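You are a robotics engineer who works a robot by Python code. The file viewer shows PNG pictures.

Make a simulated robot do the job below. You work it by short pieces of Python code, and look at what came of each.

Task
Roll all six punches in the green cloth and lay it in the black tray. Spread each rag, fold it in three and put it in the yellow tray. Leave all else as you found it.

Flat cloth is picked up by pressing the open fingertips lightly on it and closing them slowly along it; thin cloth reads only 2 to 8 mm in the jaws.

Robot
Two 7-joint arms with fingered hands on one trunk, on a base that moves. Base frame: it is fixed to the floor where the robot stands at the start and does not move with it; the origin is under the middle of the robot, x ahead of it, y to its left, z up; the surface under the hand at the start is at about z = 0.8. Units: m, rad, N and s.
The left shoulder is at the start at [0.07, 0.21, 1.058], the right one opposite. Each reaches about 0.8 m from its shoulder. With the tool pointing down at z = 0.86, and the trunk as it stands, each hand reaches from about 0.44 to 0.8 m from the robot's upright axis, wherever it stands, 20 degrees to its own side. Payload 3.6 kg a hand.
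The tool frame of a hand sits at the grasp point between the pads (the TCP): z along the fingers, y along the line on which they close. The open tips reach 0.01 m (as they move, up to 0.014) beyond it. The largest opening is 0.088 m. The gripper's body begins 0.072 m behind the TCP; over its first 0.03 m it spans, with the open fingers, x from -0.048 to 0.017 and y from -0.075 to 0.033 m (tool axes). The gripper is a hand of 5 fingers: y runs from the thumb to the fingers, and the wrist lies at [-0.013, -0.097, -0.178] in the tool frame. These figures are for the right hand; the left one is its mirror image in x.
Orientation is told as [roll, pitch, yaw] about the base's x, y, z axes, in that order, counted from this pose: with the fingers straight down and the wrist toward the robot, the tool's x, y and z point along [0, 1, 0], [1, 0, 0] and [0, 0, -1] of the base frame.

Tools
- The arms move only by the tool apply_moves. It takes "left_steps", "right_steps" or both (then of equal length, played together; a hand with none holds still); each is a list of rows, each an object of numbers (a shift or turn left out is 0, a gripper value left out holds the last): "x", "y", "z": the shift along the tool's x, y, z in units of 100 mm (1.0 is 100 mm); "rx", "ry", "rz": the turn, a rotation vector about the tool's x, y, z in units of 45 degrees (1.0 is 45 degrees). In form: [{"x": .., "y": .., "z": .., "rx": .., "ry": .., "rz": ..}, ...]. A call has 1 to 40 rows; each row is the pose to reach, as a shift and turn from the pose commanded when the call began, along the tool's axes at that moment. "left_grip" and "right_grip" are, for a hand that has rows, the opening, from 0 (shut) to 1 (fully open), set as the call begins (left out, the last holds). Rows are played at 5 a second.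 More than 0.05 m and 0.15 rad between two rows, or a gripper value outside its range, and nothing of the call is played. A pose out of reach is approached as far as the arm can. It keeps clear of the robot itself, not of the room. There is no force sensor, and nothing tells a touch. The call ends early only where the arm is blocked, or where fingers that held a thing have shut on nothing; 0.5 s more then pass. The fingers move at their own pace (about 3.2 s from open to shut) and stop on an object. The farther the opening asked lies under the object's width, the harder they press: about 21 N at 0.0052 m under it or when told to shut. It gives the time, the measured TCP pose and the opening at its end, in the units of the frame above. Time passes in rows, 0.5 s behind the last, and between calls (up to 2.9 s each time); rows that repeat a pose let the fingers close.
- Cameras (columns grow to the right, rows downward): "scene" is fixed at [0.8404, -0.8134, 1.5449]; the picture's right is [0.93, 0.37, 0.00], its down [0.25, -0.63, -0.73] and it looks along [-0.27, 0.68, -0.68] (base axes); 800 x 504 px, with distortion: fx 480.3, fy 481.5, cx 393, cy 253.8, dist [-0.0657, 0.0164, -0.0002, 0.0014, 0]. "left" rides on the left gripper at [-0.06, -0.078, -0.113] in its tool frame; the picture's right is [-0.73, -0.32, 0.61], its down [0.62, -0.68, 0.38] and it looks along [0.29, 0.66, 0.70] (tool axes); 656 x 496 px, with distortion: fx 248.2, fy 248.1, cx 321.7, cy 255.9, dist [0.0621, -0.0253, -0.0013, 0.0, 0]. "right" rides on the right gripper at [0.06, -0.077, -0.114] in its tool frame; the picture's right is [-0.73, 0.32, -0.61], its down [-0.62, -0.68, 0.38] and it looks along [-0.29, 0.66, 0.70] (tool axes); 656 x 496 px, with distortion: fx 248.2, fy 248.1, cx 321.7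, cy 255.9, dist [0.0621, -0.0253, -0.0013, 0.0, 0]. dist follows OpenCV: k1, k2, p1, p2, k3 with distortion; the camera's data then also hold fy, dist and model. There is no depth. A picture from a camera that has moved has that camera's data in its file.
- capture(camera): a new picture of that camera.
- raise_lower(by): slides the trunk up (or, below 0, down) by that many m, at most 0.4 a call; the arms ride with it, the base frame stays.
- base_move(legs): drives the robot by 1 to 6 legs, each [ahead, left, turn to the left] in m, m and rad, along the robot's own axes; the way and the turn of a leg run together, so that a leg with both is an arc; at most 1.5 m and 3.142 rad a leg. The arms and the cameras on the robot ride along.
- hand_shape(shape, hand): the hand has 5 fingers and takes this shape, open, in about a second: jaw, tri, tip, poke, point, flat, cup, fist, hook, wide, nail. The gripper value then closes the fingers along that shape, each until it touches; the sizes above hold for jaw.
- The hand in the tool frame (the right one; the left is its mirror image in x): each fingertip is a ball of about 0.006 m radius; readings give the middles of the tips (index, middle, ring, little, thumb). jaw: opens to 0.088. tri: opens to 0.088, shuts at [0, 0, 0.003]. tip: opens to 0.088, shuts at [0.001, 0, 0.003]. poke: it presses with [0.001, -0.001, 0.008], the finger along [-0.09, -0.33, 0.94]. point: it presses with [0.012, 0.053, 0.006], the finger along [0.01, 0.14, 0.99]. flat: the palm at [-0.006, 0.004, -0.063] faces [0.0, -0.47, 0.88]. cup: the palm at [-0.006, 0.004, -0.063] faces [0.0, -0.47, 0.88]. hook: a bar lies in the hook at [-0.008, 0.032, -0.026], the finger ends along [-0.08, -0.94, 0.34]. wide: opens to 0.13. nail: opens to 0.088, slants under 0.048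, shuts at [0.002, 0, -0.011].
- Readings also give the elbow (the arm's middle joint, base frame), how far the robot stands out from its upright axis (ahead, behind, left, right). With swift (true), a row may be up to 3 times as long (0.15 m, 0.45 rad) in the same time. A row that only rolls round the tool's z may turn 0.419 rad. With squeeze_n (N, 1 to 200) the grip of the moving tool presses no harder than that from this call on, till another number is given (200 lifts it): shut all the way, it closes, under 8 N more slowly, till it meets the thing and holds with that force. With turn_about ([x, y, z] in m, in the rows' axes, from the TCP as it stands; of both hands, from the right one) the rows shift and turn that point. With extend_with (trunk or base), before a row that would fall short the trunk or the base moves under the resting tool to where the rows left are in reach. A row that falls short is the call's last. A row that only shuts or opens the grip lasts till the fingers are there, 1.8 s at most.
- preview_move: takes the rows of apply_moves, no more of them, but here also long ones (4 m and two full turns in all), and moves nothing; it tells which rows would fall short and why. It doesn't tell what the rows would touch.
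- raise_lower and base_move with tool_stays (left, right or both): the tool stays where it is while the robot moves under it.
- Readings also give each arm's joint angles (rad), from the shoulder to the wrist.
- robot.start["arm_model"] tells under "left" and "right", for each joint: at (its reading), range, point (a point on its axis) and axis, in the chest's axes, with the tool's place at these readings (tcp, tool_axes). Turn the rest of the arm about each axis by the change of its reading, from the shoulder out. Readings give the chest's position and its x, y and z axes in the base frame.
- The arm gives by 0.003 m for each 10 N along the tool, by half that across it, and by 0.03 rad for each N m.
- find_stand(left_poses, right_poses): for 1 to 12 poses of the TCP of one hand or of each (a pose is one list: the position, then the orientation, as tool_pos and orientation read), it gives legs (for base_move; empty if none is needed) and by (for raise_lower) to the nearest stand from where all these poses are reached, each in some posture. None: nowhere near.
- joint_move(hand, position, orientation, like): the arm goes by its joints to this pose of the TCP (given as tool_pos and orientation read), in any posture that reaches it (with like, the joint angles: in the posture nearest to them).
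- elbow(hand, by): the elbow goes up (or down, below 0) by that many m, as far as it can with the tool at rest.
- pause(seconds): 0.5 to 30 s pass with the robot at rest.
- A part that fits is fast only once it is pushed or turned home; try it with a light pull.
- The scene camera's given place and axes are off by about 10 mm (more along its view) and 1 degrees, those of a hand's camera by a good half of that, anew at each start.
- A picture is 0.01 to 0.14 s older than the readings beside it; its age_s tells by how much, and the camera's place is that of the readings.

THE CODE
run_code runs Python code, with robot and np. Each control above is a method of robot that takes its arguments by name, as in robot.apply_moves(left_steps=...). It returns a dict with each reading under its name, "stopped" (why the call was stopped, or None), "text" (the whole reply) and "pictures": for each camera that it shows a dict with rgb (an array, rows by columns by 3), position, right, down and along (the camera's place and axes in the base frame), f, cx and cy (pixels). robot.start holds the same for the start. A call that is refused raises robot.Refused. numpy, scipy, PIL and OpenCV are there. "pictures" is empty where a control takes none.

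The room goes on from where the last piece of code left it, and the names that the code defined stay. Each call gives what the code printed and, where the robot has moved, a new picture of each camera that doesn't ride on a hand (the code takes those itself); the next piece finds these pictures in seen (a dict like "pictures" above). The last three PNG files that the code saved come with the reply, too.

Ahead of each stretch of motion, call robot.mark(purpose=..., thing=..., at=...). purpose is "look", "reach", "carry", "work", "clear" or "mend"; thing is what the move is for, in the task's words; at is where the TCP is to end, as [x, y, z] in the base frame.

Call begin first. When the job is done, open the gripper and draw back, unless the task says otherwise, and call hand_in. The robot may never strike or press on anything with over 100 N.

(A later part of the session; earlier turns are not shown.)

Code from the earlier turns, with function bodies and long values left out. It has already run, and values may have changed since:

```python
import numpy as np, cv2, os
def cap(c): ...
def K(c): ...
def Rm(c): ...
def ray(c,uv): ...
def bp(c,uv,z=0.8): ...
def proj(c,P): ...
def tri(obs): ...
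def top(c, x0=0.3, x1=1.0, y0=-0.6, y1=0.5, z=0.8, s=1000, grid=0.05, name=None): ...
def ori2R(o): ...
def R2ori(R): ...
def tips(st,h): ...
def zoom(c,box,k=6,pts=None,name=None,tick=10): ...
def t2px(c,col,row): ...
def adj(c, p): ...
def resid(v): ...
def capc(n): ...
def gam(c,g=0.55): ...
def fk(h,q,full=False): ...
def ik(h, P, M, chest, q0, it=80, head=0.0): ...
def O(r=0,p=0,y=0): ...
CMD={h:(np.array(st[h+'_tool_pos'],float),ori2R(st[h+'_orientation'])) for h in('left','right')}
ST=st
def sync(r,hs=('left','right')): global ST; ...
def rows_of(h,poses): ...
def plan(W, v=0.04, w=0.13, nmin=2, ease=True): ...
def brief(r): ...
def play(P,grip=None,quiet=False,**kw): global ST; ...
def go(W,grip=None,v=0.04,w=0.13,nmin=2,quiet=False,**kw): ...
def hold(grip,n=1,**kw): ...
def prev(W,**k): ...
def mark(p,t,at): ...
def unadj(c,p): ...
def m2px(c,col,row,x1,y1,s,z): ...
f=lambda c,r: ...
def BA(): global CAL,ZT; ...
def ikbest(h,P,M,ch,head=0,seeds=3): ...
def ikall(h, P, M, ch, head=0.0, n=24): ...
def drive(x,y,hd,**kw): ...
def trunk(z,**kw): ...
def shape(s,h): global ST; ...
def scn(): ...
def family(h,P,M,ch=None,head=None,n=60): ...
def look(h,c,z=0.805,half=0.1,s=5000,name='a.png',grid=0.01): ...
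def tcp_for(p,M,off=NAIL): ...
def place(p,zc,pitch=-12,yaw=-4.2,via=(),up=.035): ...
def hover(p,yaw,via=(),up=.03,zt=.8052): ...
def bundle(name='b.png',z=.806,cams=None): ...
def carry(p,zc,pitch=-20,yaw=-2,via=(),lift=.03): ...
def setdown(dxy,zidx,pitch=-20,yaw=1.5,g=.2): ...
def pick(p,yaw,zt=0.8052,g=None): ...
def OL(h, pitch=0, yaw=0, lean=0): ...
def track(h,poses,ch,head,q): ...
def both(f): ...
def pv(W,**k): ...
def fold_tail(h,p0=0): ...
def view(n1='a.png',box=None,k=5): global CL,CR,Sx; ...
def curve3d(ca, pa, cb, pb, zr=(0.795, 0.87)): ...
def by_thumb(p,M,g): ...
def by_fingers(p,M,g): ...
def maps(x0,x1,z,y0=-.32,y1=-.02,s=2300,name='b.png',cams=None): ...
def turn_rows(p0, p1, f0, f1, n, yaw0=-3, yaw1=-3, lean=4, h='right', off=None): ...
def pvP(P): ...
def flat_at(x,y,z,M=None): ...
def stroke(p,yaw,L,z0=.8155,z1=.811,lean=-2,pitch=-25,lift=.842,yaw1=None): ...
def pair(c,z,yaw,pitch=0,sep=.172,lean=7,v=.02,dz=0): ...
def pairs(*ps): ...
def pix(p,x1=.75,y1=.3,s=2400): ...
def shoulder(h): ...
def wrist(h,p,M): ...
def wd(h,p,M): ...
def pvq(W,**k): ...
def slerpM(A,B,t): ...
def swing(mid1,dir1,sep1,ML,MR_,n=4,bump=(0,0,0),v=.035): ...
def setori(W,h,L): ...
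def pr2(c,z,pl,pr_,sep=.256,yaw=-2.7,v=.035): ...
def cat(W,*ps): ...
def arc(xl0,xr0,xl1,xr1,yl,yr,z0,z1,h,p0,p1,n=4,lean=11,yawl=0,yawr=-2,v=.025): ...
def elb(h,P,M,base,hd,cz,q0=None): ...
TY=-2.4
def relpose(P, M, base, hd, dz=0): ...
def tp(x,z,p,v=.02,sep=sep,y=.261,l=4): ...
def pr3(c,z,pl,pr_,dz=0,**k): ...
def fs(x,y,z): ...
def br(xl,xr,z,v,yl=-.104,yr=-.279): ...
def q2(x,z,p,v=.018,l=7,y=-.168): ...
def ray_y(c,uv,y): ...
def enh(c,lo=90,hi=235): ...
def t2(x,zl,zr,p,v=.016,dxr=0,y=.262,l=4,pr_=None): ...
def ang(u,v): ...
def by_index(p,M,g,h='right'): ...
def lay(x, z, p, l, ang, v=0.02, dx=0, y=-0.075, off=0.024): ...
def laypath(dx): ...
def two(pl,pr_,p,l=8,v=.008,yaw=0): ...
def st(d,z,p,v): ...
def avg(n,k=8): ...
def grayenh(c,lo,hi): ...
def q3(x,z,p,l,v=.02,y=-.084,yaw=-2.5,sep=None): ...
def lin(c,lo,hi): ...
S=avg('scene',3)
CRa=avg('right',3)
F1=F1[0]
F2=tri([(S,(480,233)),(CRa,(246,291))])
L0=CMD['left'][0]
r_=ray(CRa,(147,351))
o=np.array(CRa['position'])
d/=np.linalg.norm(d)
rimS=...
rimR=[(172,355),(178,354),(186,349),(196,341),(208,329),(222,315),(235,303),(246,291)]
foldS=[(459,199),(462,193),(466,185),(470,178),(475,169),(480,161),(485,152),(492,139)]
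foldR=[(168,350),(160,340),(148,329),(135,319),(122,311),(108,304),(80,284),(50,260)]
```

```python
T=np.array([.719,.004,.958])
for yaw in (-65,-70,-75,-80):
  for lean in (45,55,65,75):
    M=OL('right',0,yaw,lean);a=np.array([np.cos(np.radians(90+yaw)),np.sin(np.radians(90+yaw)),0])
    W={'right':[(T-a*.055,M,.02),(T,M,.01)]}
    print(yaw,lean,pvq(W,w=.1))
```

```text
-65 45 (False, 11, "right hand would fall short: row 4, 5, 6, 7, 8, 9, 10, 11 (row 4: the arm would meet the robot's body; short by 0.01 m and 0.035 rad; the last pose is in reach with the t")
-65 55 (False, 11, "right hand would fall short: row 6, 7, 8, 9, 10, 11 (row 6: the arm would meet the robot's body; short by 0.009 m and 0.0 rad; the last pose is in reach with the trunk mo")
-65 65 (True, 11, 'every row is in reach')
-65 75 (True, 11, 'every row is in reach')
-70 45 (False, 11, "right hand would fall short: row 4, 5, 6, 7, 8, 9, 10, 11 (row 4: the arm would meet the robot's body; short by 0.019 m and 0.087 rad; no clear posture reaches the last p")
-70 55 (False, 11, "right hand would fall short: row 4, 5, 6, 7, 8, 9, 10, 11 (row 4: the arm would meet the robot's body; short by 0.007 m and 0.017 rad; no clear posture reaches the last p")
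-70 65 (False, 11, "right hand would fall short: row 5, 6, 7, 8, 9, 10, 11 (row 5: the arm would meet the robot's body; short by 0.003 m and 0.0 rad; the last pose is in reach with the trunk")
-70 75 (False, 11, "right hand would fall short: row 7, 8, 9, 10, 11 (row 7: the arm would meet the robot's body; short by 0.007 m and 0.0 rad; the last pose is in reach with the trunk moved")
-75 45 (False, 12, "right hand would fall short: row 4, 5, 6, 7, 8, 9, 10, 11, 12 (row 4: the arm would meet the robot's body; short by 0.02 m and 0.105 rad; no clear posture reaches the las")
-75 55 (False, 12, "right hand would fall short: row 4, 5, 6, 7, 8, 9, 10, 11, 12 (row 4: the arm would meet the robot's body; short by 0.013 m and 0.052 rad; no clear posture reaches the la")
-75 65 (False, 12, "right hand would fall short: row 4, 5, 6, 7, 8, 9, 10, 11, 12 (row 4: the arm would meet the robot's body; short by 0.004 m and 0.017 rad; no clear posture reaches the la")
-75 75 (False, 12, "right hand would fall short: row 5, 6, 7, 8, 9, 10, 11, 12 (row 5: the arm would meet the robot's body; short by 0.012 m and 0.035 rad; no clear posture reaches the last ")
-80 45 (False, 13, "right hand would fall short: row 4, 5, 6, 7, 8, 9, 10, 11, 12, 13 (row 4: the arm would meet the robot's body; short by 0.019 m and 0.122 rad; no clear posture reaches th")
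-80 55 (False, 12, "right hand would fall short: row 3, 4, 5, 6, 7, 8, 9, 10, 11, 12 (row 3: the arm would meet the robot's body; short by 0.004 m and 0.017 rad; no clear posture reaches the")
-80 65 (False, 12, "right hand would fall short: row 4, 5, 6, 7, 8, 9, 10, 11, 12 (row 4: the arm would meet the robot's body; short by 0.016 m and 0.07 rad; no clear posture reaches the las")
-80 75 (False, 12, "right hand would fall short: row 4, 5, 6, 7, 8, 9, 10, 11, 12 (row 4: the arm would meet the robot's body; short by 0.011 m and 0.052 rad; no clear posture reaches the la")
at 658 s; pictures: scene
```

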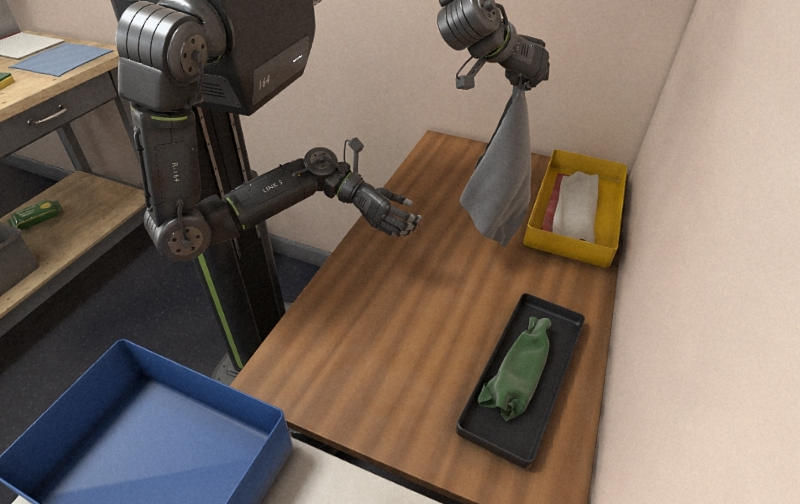

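```python
MRg=OL('right',0,-65,70)
pre=np.array([.668,-.004,.960])
W={'right':[(pre,MRg,.022),(T,MRg,.01)]}
print(pvq(W,w=.1))
CR0=CRa
mark('mend','grey rag',T)
go({'right':[(pre,MRg,.022)]},grip={'right':.58},w=.1)
S=avg('scene',3);CRa=avg('right',3)
zoom(gam(S,.7),(420,130,550,260),8,name='s.png',tick=10)
zoom(gam(CRa,.7),(100,180,420,440),4,name='r.png',tick=10)
```

```text
(True, 11, 'every row is in reach')
t=660.4 stopped=None
 l [0.7801 0.0308 1.2009] ori[45.1 -0.2  5. ] w=0.0006 el[0.55 0.1  1.5 ] q[ 2.28 -0.   -2.4   1.68  1.49 -1.42  1.27]
 r [ 0.6679 -0.0036  0.9603] ori[ 69.9  -0.2 -65. ] w=0.0510 el[ 0.33 -0.24  1.02] q[ 0.02 -0.09 -1.05  1.56 -1.3  -1.33  2.77] 
 chest [0.2385, -0.0869, 1.3193] base [0.236, -0.0881, 0.006]
at 661 s; pictures: scene, s.png, r.png
```

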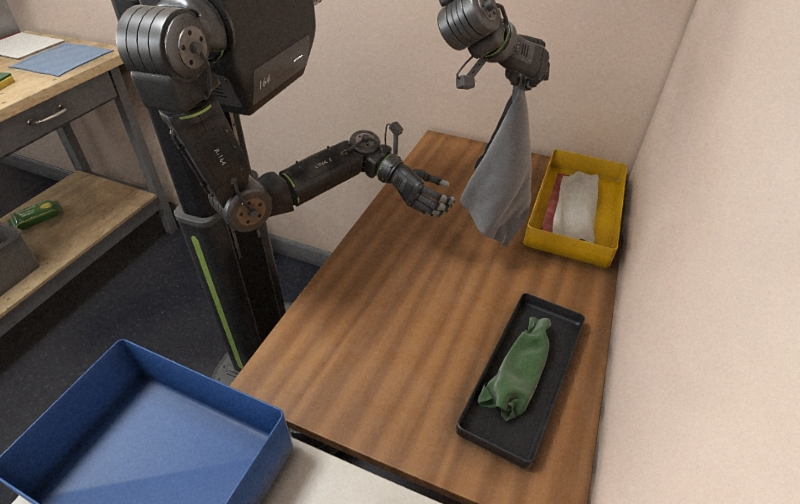

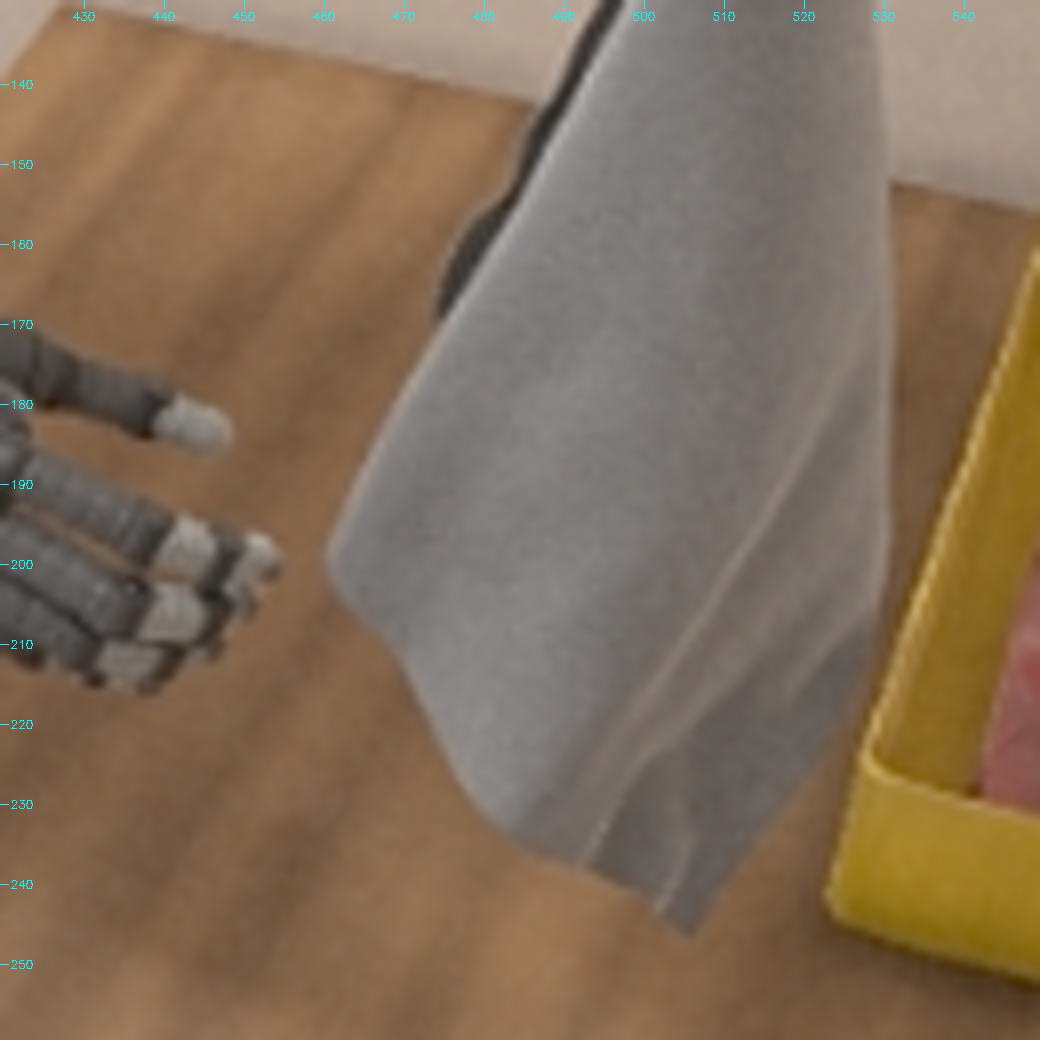

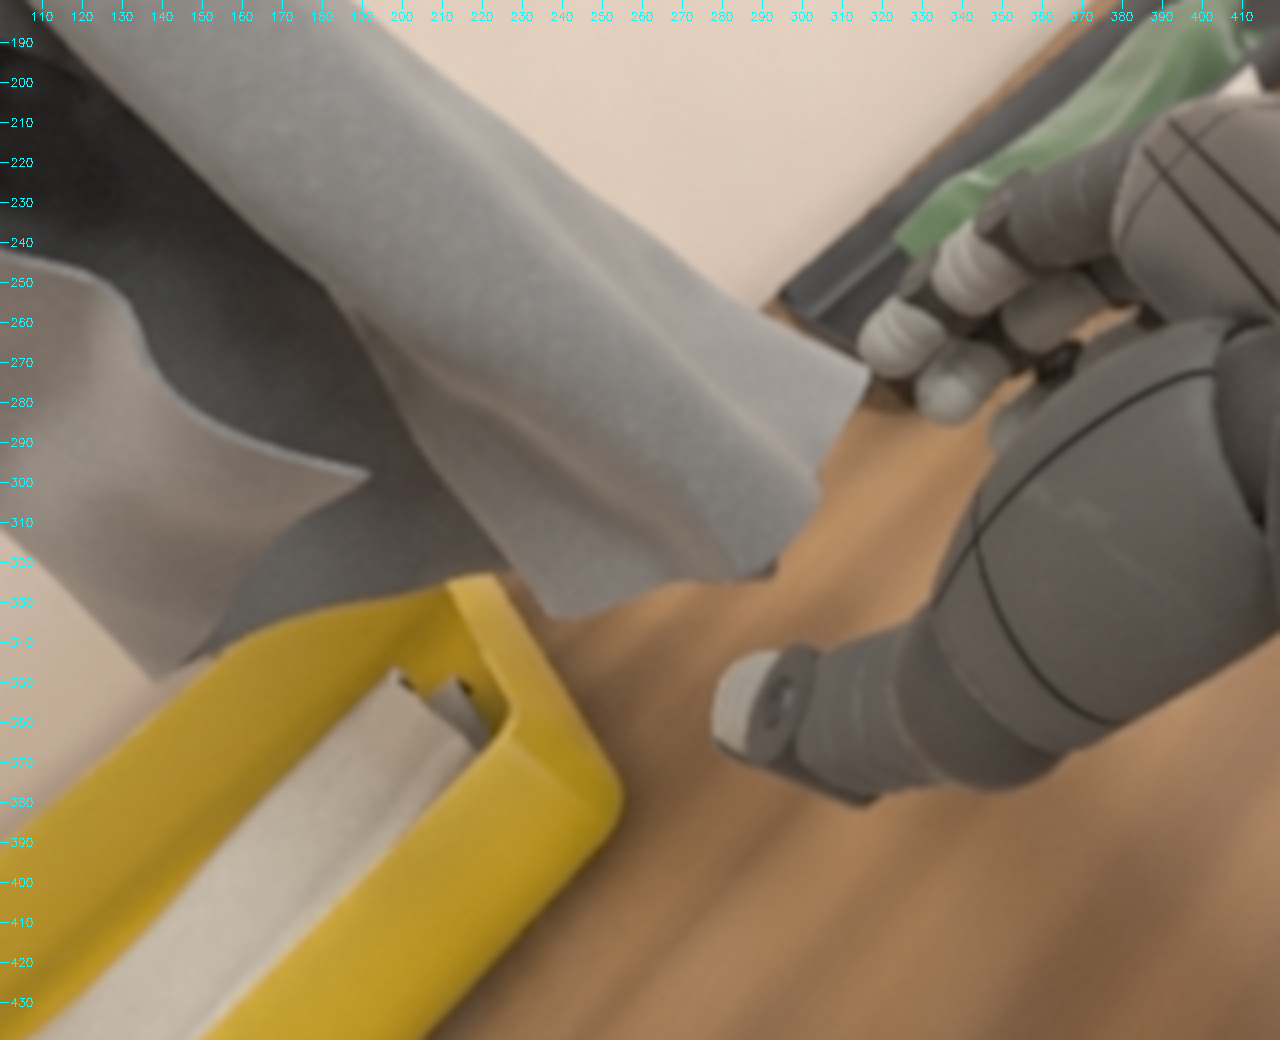

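```python
rimN=[(237,333),(250,332),(268,325),(286,324),(293,321),(300,312),(305,303),(303,297),(310,284),(317,272)]
rim0=[(147,351),(156,351),(168,349),(172,355),(178,354),(186,349),(196,341),(208,329),(222,315),(235,303),(246,291)]
print(curve3d(CRa,rimN,CR0,rim0,(.90,.96)).round(4))
rimS2=[(460,199),(461,203),(465,207),(469,212),(473,220),(477,228),(481,233),(487,236.5),(493,239)]
print(curve3d(CRa,rimN[3:],S,rimS2,(.90,.97)).round(4))
print(tri([(CR0,(147,351)),(CRa,(238,333))]))
print(tri([(CR0,(246,291)),(CRa,(317,272))]))
tp_=tips(ST,'right');print(np.round(tp_,4));print(np.round(proj(S,np.array(tp_)),1));print(np.round(proj(CRa,np.array(tp_)),1))
```

```text
[[ 0.7483  0.0407  0.9387  4.1443]
 [ 0.7332  0.0331  0.9399  0.0471]
 [ 0.7202  0.0206  0.9409  0.0437]
 [ 0.7036  0.0121  0.9413  0.0072]
 [ 0.6973  0.0079  0.9433  0.5647]
 [ 0.7036 -0.0013  0.9391  0.0491]
 [ 0.7104 -0.0102  0.9361  0.0402]
 [ 0.736  -0.0185  0.9229  0.0573]
 [ 0.751  -0.0362  0.9165  0.088 ]
 [ 0.7562 -0.0519  0.9167  0.0386]]
[[ 0.6998  0.0125  0.9442  3.2323]
 [ 0.6976  0.0078  0.9431  1.0734]
 [ 0.6992 -0.0004  0.9426  0.0276]
 [ 0.7249 -0.0138  0.9251  0.0127]
 [ 0.701  -0.0095  0.9485  0.0471]
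 [ 0.7316 -0.0299  0.9302  0.0546]
 [ 0.7475 -0.0484  0.9227  0.0111]]
(array([0.7455, 0.0403, 0.9379]), [array([-0.9, -1.5]), array([1.3, 1.6])])
(array([ 0.7643, -0.055 ,  0.9119]), [array([0.3, 0.5]), array([-0.3, -0.5])])
[[ 0.6855 -0.0309  0.9641]
 [ 0.6801 -0.0312  0.9506]
 [ 0.6743 -0.0356  0.9387]
 [ 0.6631 -0.0438  0.9297]
 [ 0.6563  0.0266  0.9587]]
[[451.3 199.2]
 [448.2 203.9]
 [444.5 209.1]
 [437.9 213.6]
 [445.1 183.4]]
[[324.6 266.3]
 [338.3 281. ]
 [354.7 289.7]
 [377.9 294. ]
 [293.  359.2]]
at 661 s; pictures: none, as the robot has not moved
```

```python
T=np.array([.719,.007,.957])
W={'right':[((pre+T)/2+[0,.002,0],MRg,.012),(T,MRg,.008)]}
print(pvq(W))
go(W)
S=avg('scene',2);CRa=avg('right',2)
zoom(gam(S,.7),(420,130,550,260),8,name='s.png',tick=10)
zoom(gam(CRa,.7),(160,200,420,420),4,name='r.png',tick=10)
```

```text
(True, 7, 'every row is in reach')
t=662.6 stopped=None
 l [0.78   0.0305 1.2007] ori[45.1 -0.2  5. ] w=0.0006 el[0.55 0.1  1.5 ] q[ 2.28 -0.   -2.4   1.68  1.5  -1.42  1.27]
 r [0.719  0.0071 0.9569] ori[ 69.9  -0.2 -65. ] w=0.0510 el[ 0.4  -0.24  1.03] q[ 0.27 -0.09 -1.17  1.39 -1.08 -1.41  2.86] 
 chest [0.239, -0.0868, 1.3197] base [0.236, -0.0881, 0.006]
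at 663 s; pictures: scene, s.png, r.png
```

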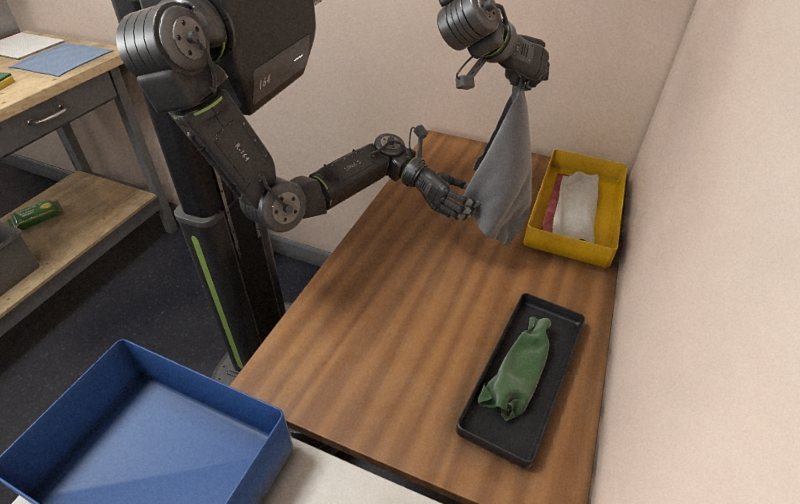

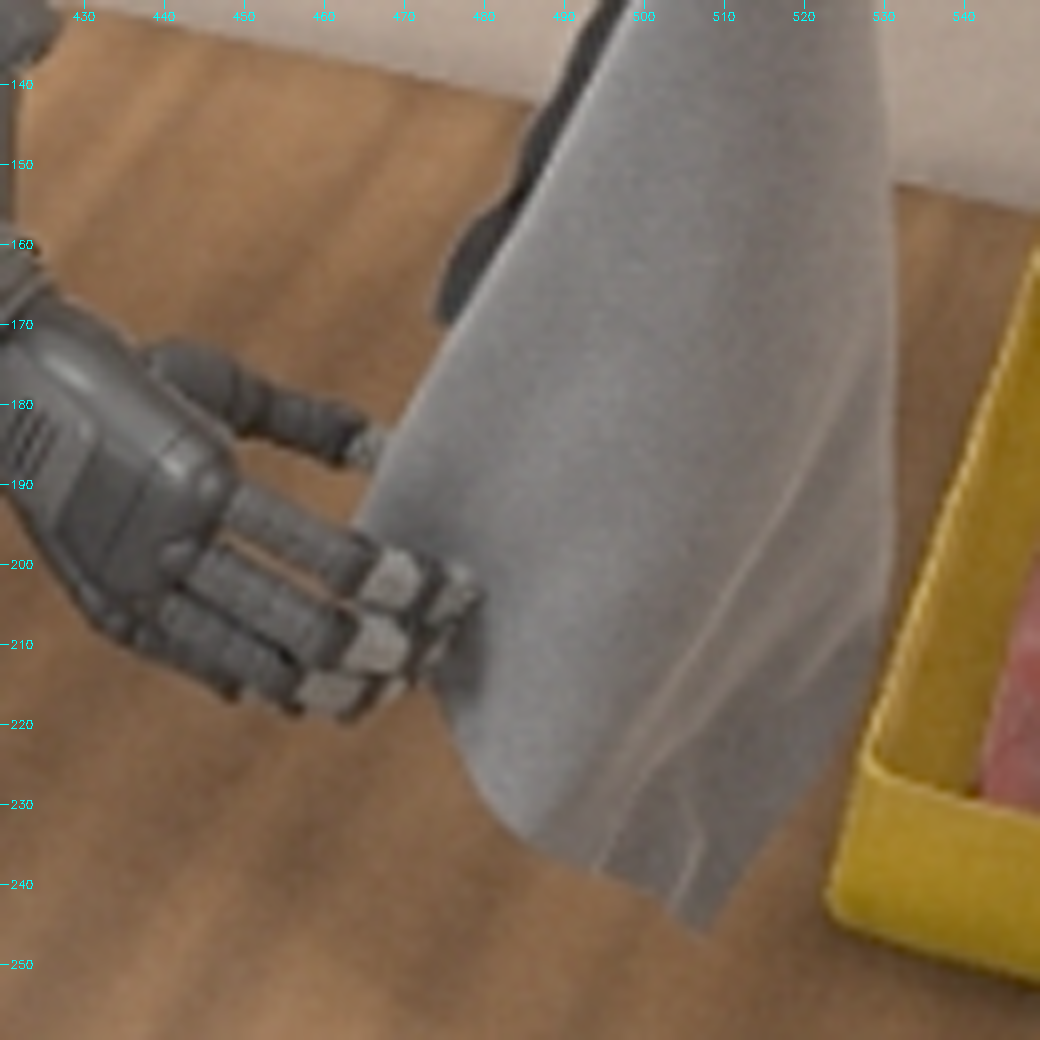

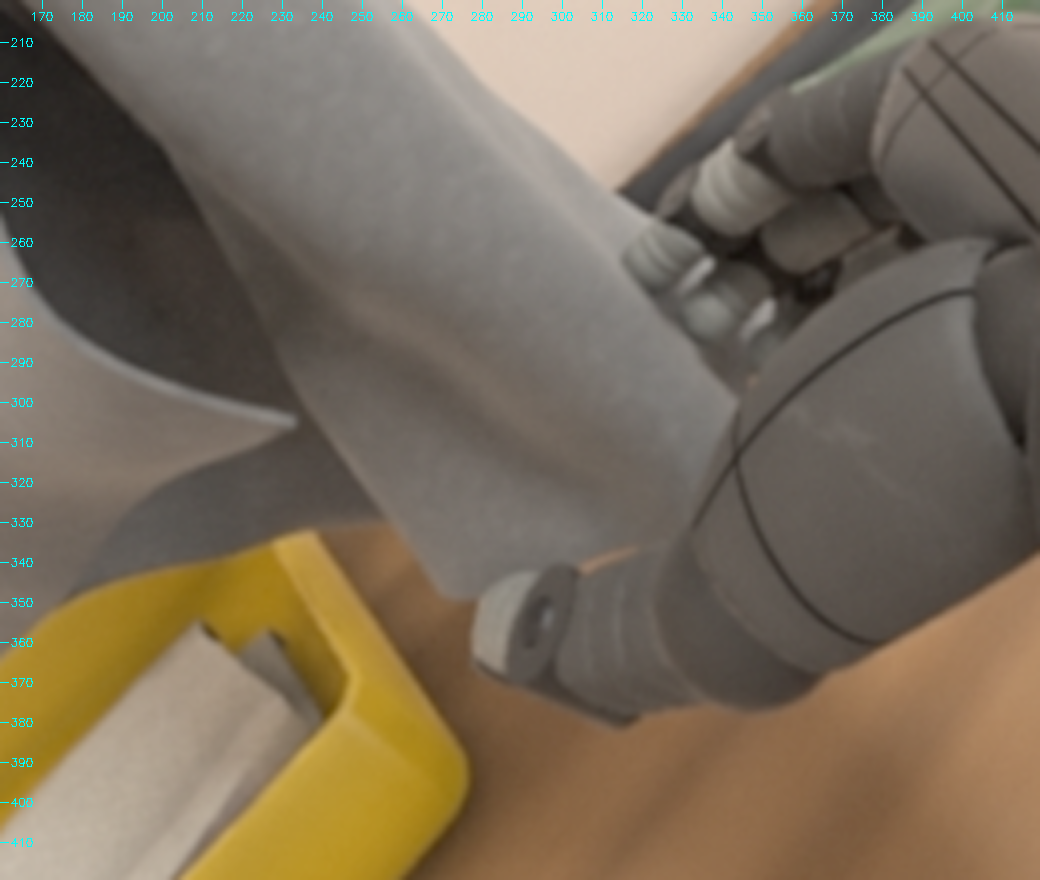

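```python
T2=T+[.003,.0,.003]
play({'right':[(T+[.001,0,.001],MRg),(T+[.002,0,.002],MRg)]+[(T2,MRg)]*8},{'right':0},squeeze_n=10)
print(ST['right_fingertips'],ST['right_width'])
S=avg('scene',2);CRa=avg('right',2)
zoom(gam(S,.7),(420,130,550,260),8,name='s.png',tick=10)
zoom(gam(CRa,.7),(160,200,420,420),4,name='r.png',tick=10)
```

```text
t=665.6 stopped=None
 l [0.7801 0.0305 1.2006] ori[45.1 -0.2  5. ] w=0.0006 el[0.55 0.1  1.5 ] q[ 2.28 -0.   -2.4   1.68  1.5  -1.42  1.27]
 r [0.7214 0.0072 0.9598] ori[ 69.9  -0.2 -64.9] w=0.0000 el[ 0.4  -0.24  1.03] q[ 0.28 -0.09 -1.16  1.4  -1.07 -1.41  2.85] 
 chest [0.2391, -0.0868, 1.3197] base [0.236, -0.0881, 0.006]
[[0.0065, 0.0051, 0.0044], [-0.0103, 0.0027, 0.0048], [-0.0224, -0.0008, 0.0002], [-0.0353, 0.0017, -0.0109], [-0.0002, -0.0074, 0.0036]] 0.0
at 666 s; pictures: scene, s.png, r.png
```

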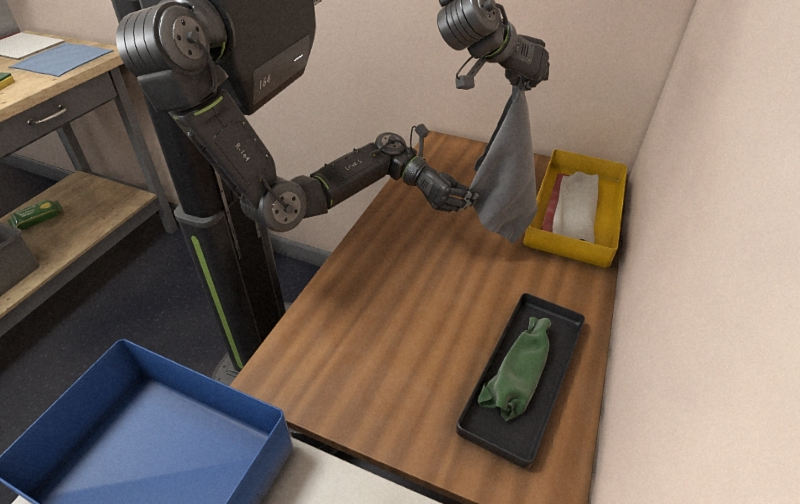

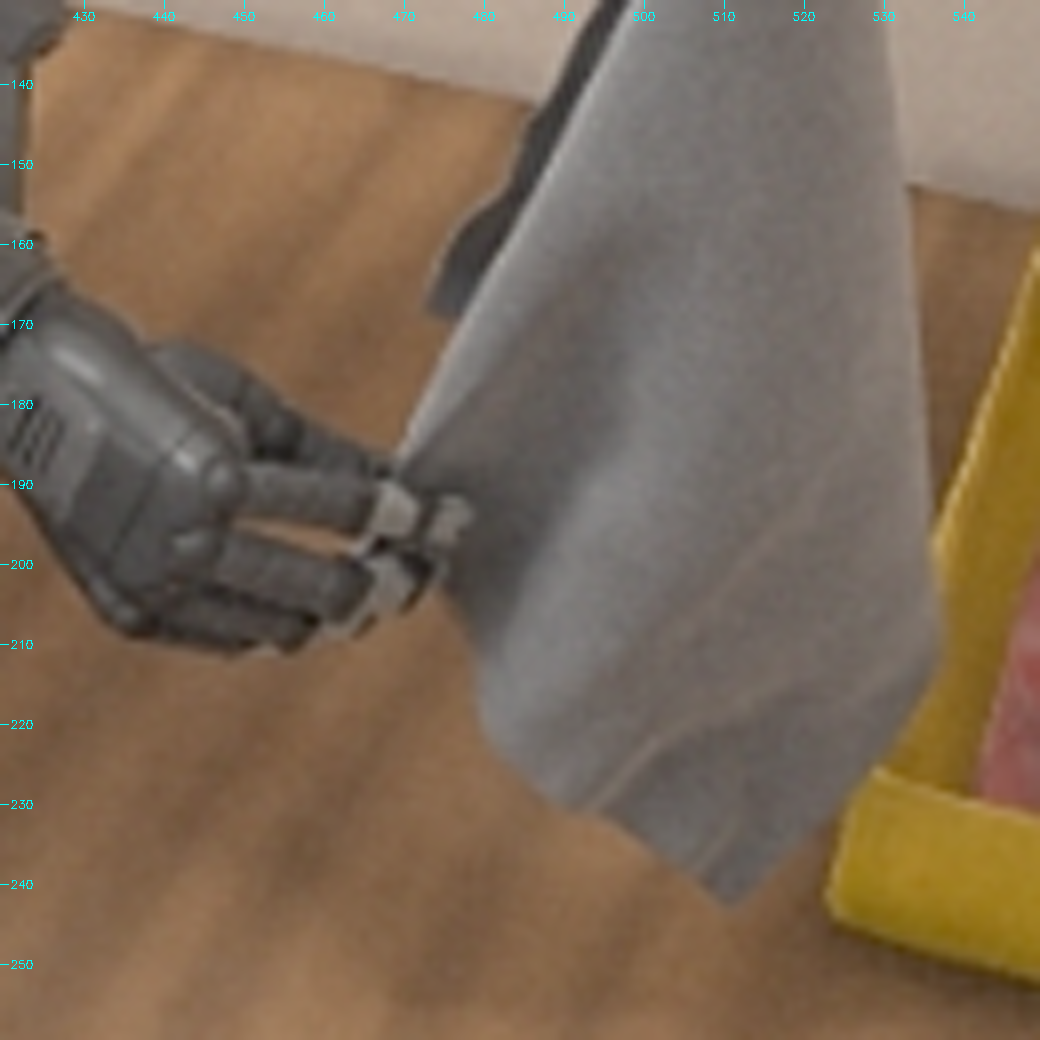

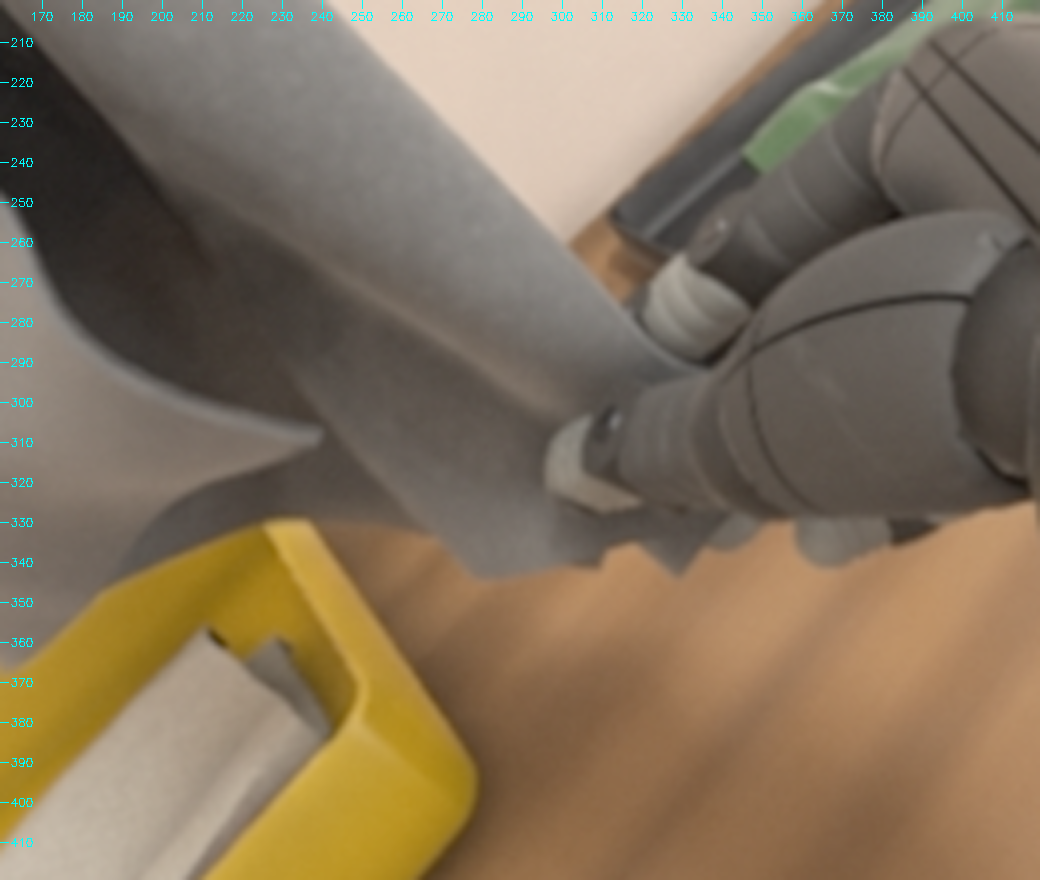

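```python
pl,Ml=CMD['left'];pr,Mr=CMD['right'];print(np.linalg.norm(pl-pr),(pl-pr)/np.linalg.norm(pl-pr))
SEP=.243
def pair(mid,d,s,ML,MR,v=.025):
    d=np.array(d,float);d/=np.linalg.norm(d);mid=np.array(mid,float)
    return {'left':(mid+d*s/2,ML,v),'right':(mid-d*s/2,MR,v)}
def dd(el,az): return [np.cos(np.radians(el))*np.cos(np.radians(az)),np.cos(np.radians(el))*np.sin(np.radians(az)),np.sin(np.radians(el))]
W=cat({},pair((.745,0.0,1.09),dd(66,55),.243,OL('left',0,2,-40),OL('right',0,-42,60)),
 pair((.735,-0.01,1.11),dd(45,74),.241,OL('left',0,-4,-25),OL('right',0,-22,45)),
 pair((.73,0.0,1.13),dd(20,80),.241,OL('left',0,-8,-2),OL('right',0,-10,28)),
 pair((.735,0.02,1.14),dd(0,82),.242,OL('left',0,-8,18),OL('right',0,-8,18)))
print(pvq(W,w=.11))
for h in W: print([round(wd(h,p,M),3) for p,M,v in W[h]])
P=plan(W,w=.11);print(np.round([np.linalg.norm(a[0]-b[0]) for a,b in zip(P['left'],P['right'])],3))
hov=pr2((.905,.261),1.08,(0,TY,6),(0,TY,6),sep=SEP,yaw=TY)
E={h:relpose(hov[h][0],hov[h][1],(.38,-.04),12,-.095)+(.035,) for h in hov}
print(E, [wd(h,*E[h][:2]) for h in E])
```

```text
0.24797782158894774 [0.2339 0.0928 0.9678]
(True, 16, 'every row is in reach')
[np.float64(0.421), np.float64(0.37), np.float64(0.35), np.float64(0.372)]
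[np.float64(0.403), np.float64(0.339), np.float64(0.321), np.float64(0.338)]
[0.248 0.247 0.245 0.244 0.242 0.241 0.241 0.241 0.241 0.24  0.24  0.241 0.241 0.242 0.242 0.242]
{'left': (array([0.8405, 0.2185, 1.175 ]), array([[ 0.2415,  0.9701, -0.0254],
       [ 0.9647, -0.2429, -0.1014],
       [-0.1045,  0.    , -0.9945]]), 0.035), 'right': (array([ 0.7815, -0.0172,  1.175 ]), array([[ 0.2415,  0.9701,  0.0254],
       [ 0.9647, -0.2429,  0.1014],
       [ 0.1045,  0.    , -0.9945]]), 0.035)} [np.float64(0.4732244711568345), np.float64(0.4628813725002771)]
at 668 s; pictures: scene
```

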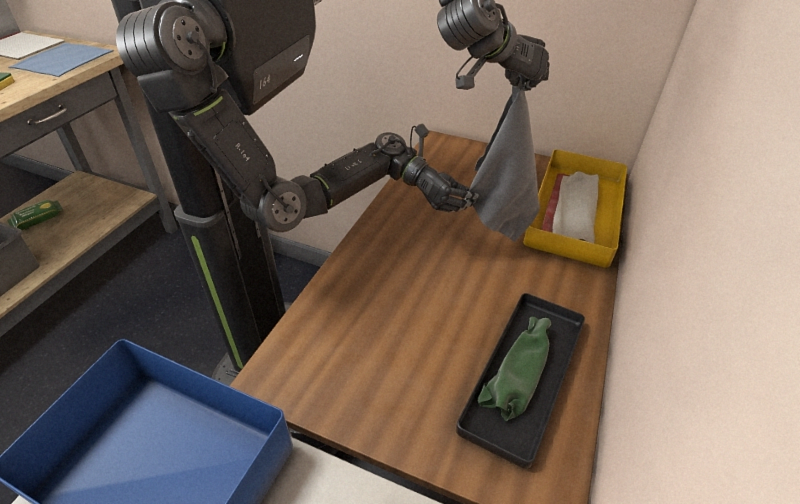

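```python
mark('carry','grey rag',[.735,.02,1.14])
go(W,w=.09)
```

```text
t=672.8 stopped=None
 l [0.7516 0.1402 1.1407] ori[-18.1   0.1  -7.8] w=0.0006 el[0.44 0.4  1.37] q[ 2.02  1.18 -2.15  2.02  1.39 -0.68  0.89]
 r [ 0.7175 -0.0991  1.1398] ori[17.9 -0.2 -8.3] w=0.0000 el[ 0.58 -0.44  1.3 ] q[ 1.5   0.59 -1.55  2.15  0.82 -1.42  1.86] 
 chest [0.2394, -0.0861, 1.321] base [0.236, -0.0881, 0.006]
at 673 s; pictures: scene
```

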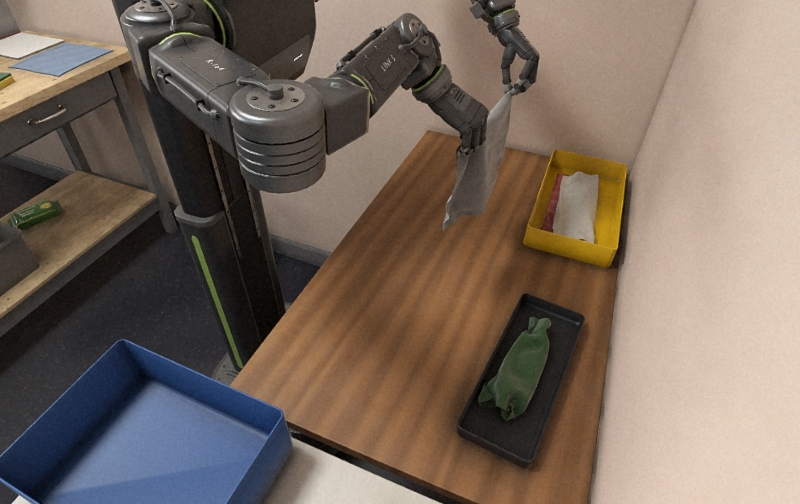

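```python
view(box=(420,40,580,260),k=5)
```

```text
at 673 s; pictures: a.png, s.png
```

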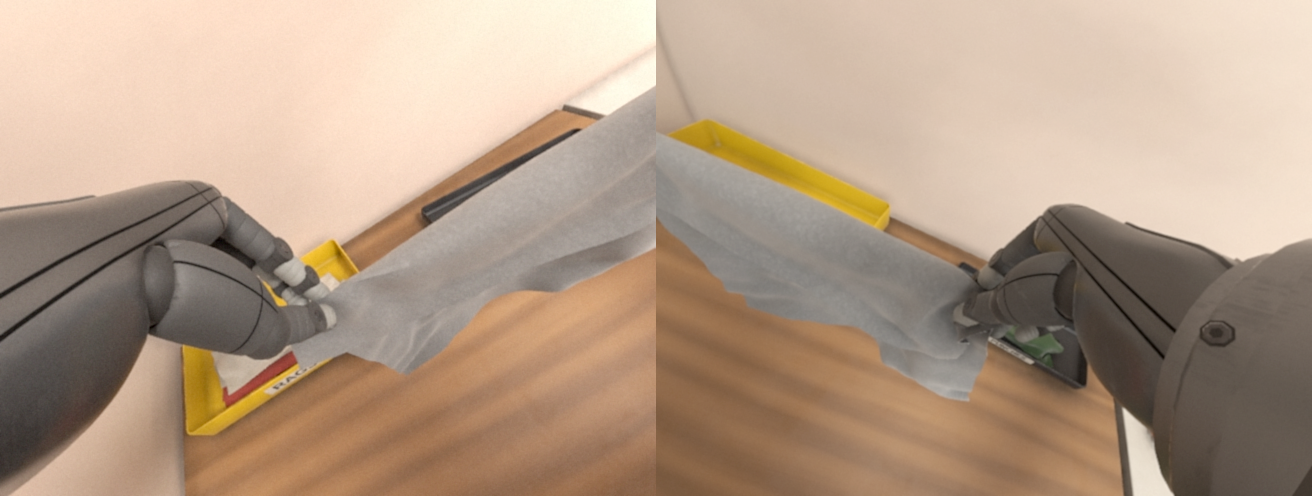

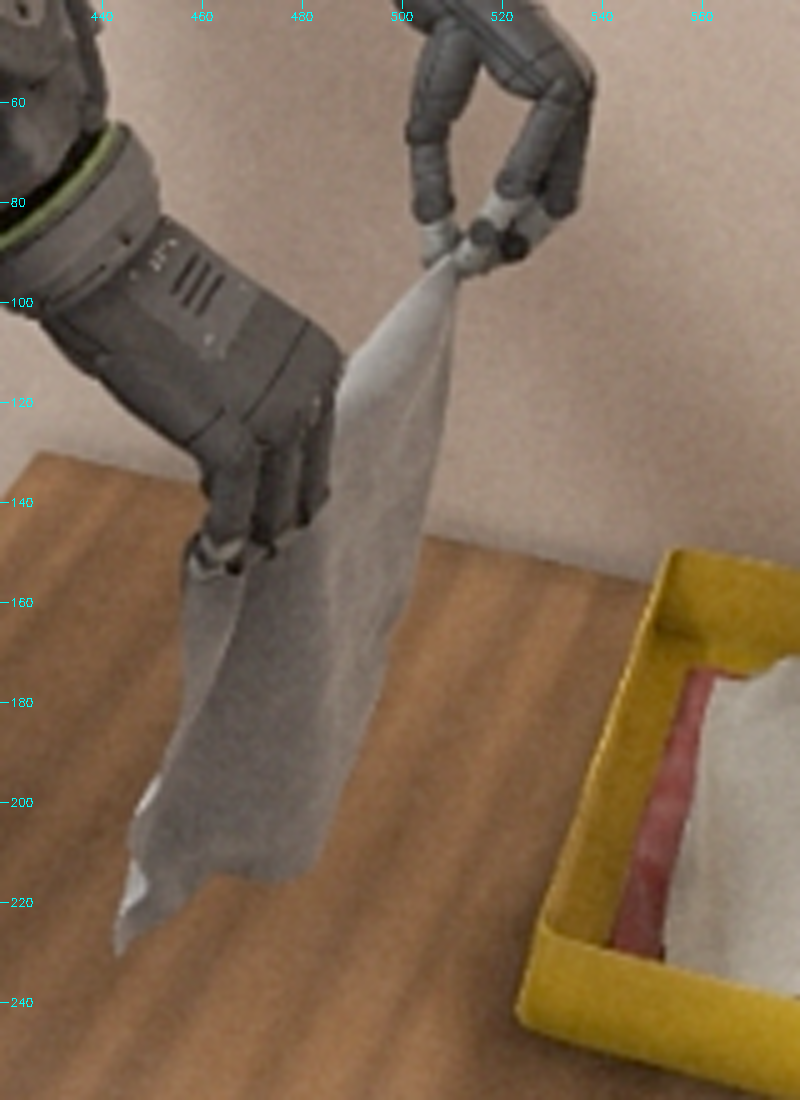

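```python
CL=avg('left',4);CR=avg('right',4);S=avg('scene',4)
zoom(enh(CL) if False else gam(CL,.9),(270,80,656,420),3,name='l.png',tick=20)
zoom(gam(CR,.8),(0,120,386,440),3,name='r.png',tick=20)
zoom(gam(S,.7),(420,70,540,250),6,name='s.png',tick=10)
```

```text
at 673 s; pictures: l.png, r.png, s.png
```

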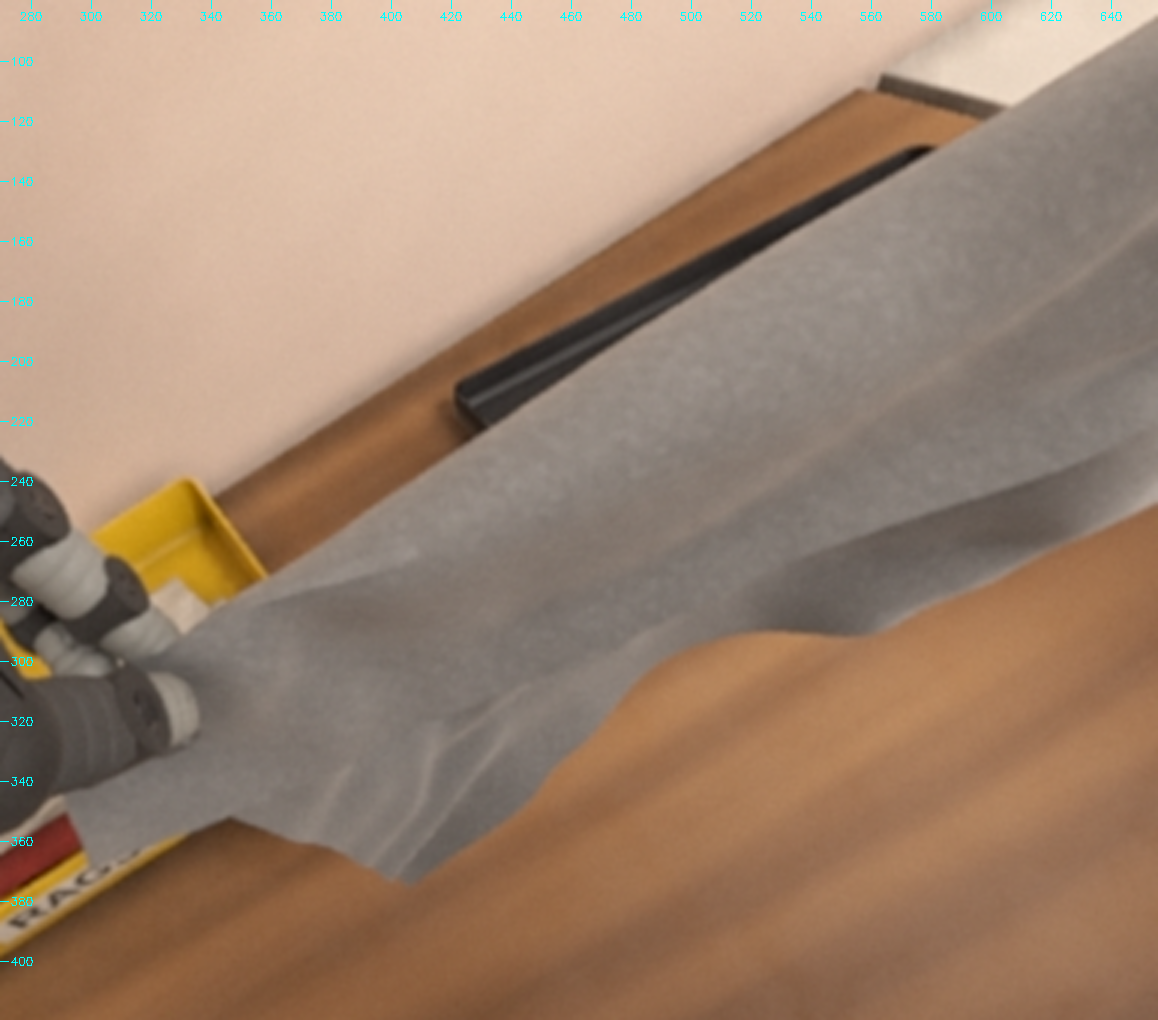

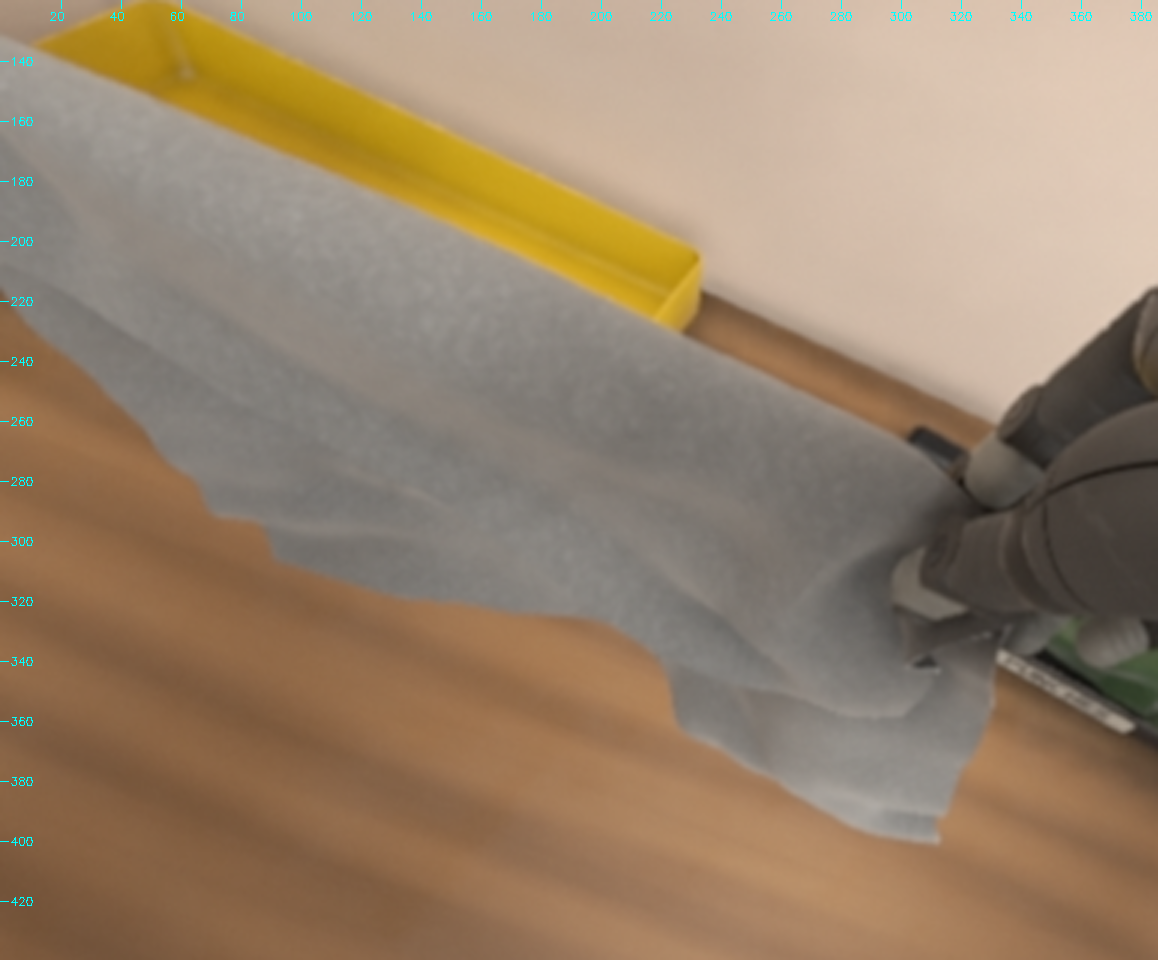

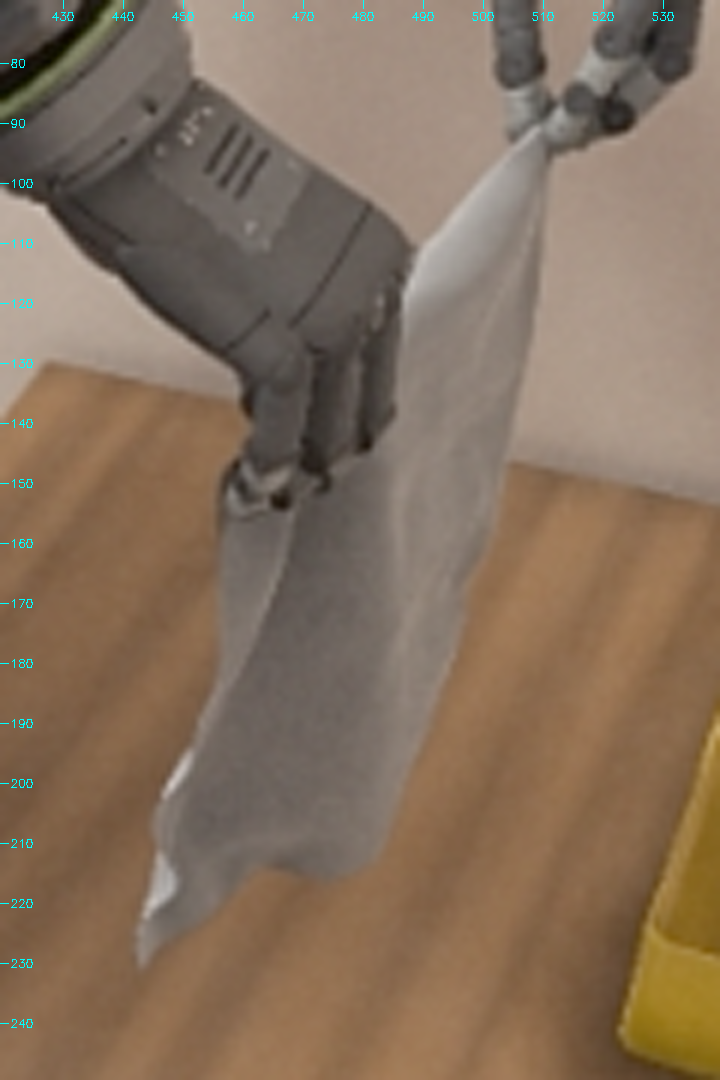

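```python
CR=avg('right',8);CL=avg('left',8);S=avg('scene',8)
print(CR['rgb'][300:380,220:330,2].min(),np.percentile(CR['rgb'][300:380,240:320,2],[5,50,95]))
zoom(grayenh(CR,40,150),(160,270,360,410),6,name='r.png',tick=10)
zoom(grayenh(CL,60,160),(280,220,656,390),3,name='l.png',tick=20)
zoom(grayenh(S,30,150),(435,130,500,240),10,name='s.png',tick=10)
print(tri([(S,(443,230.5)),(CR,(313,400))]))
```

```text
24.875 [ 42.625  94.375 120.375]
(array([ 0.7016, -0.1573,  0.9847]), [array([-0.4,  0. ]), array([-0. , -0.8])])
at 673 s; pictures: r.png, l.png, s.png
```

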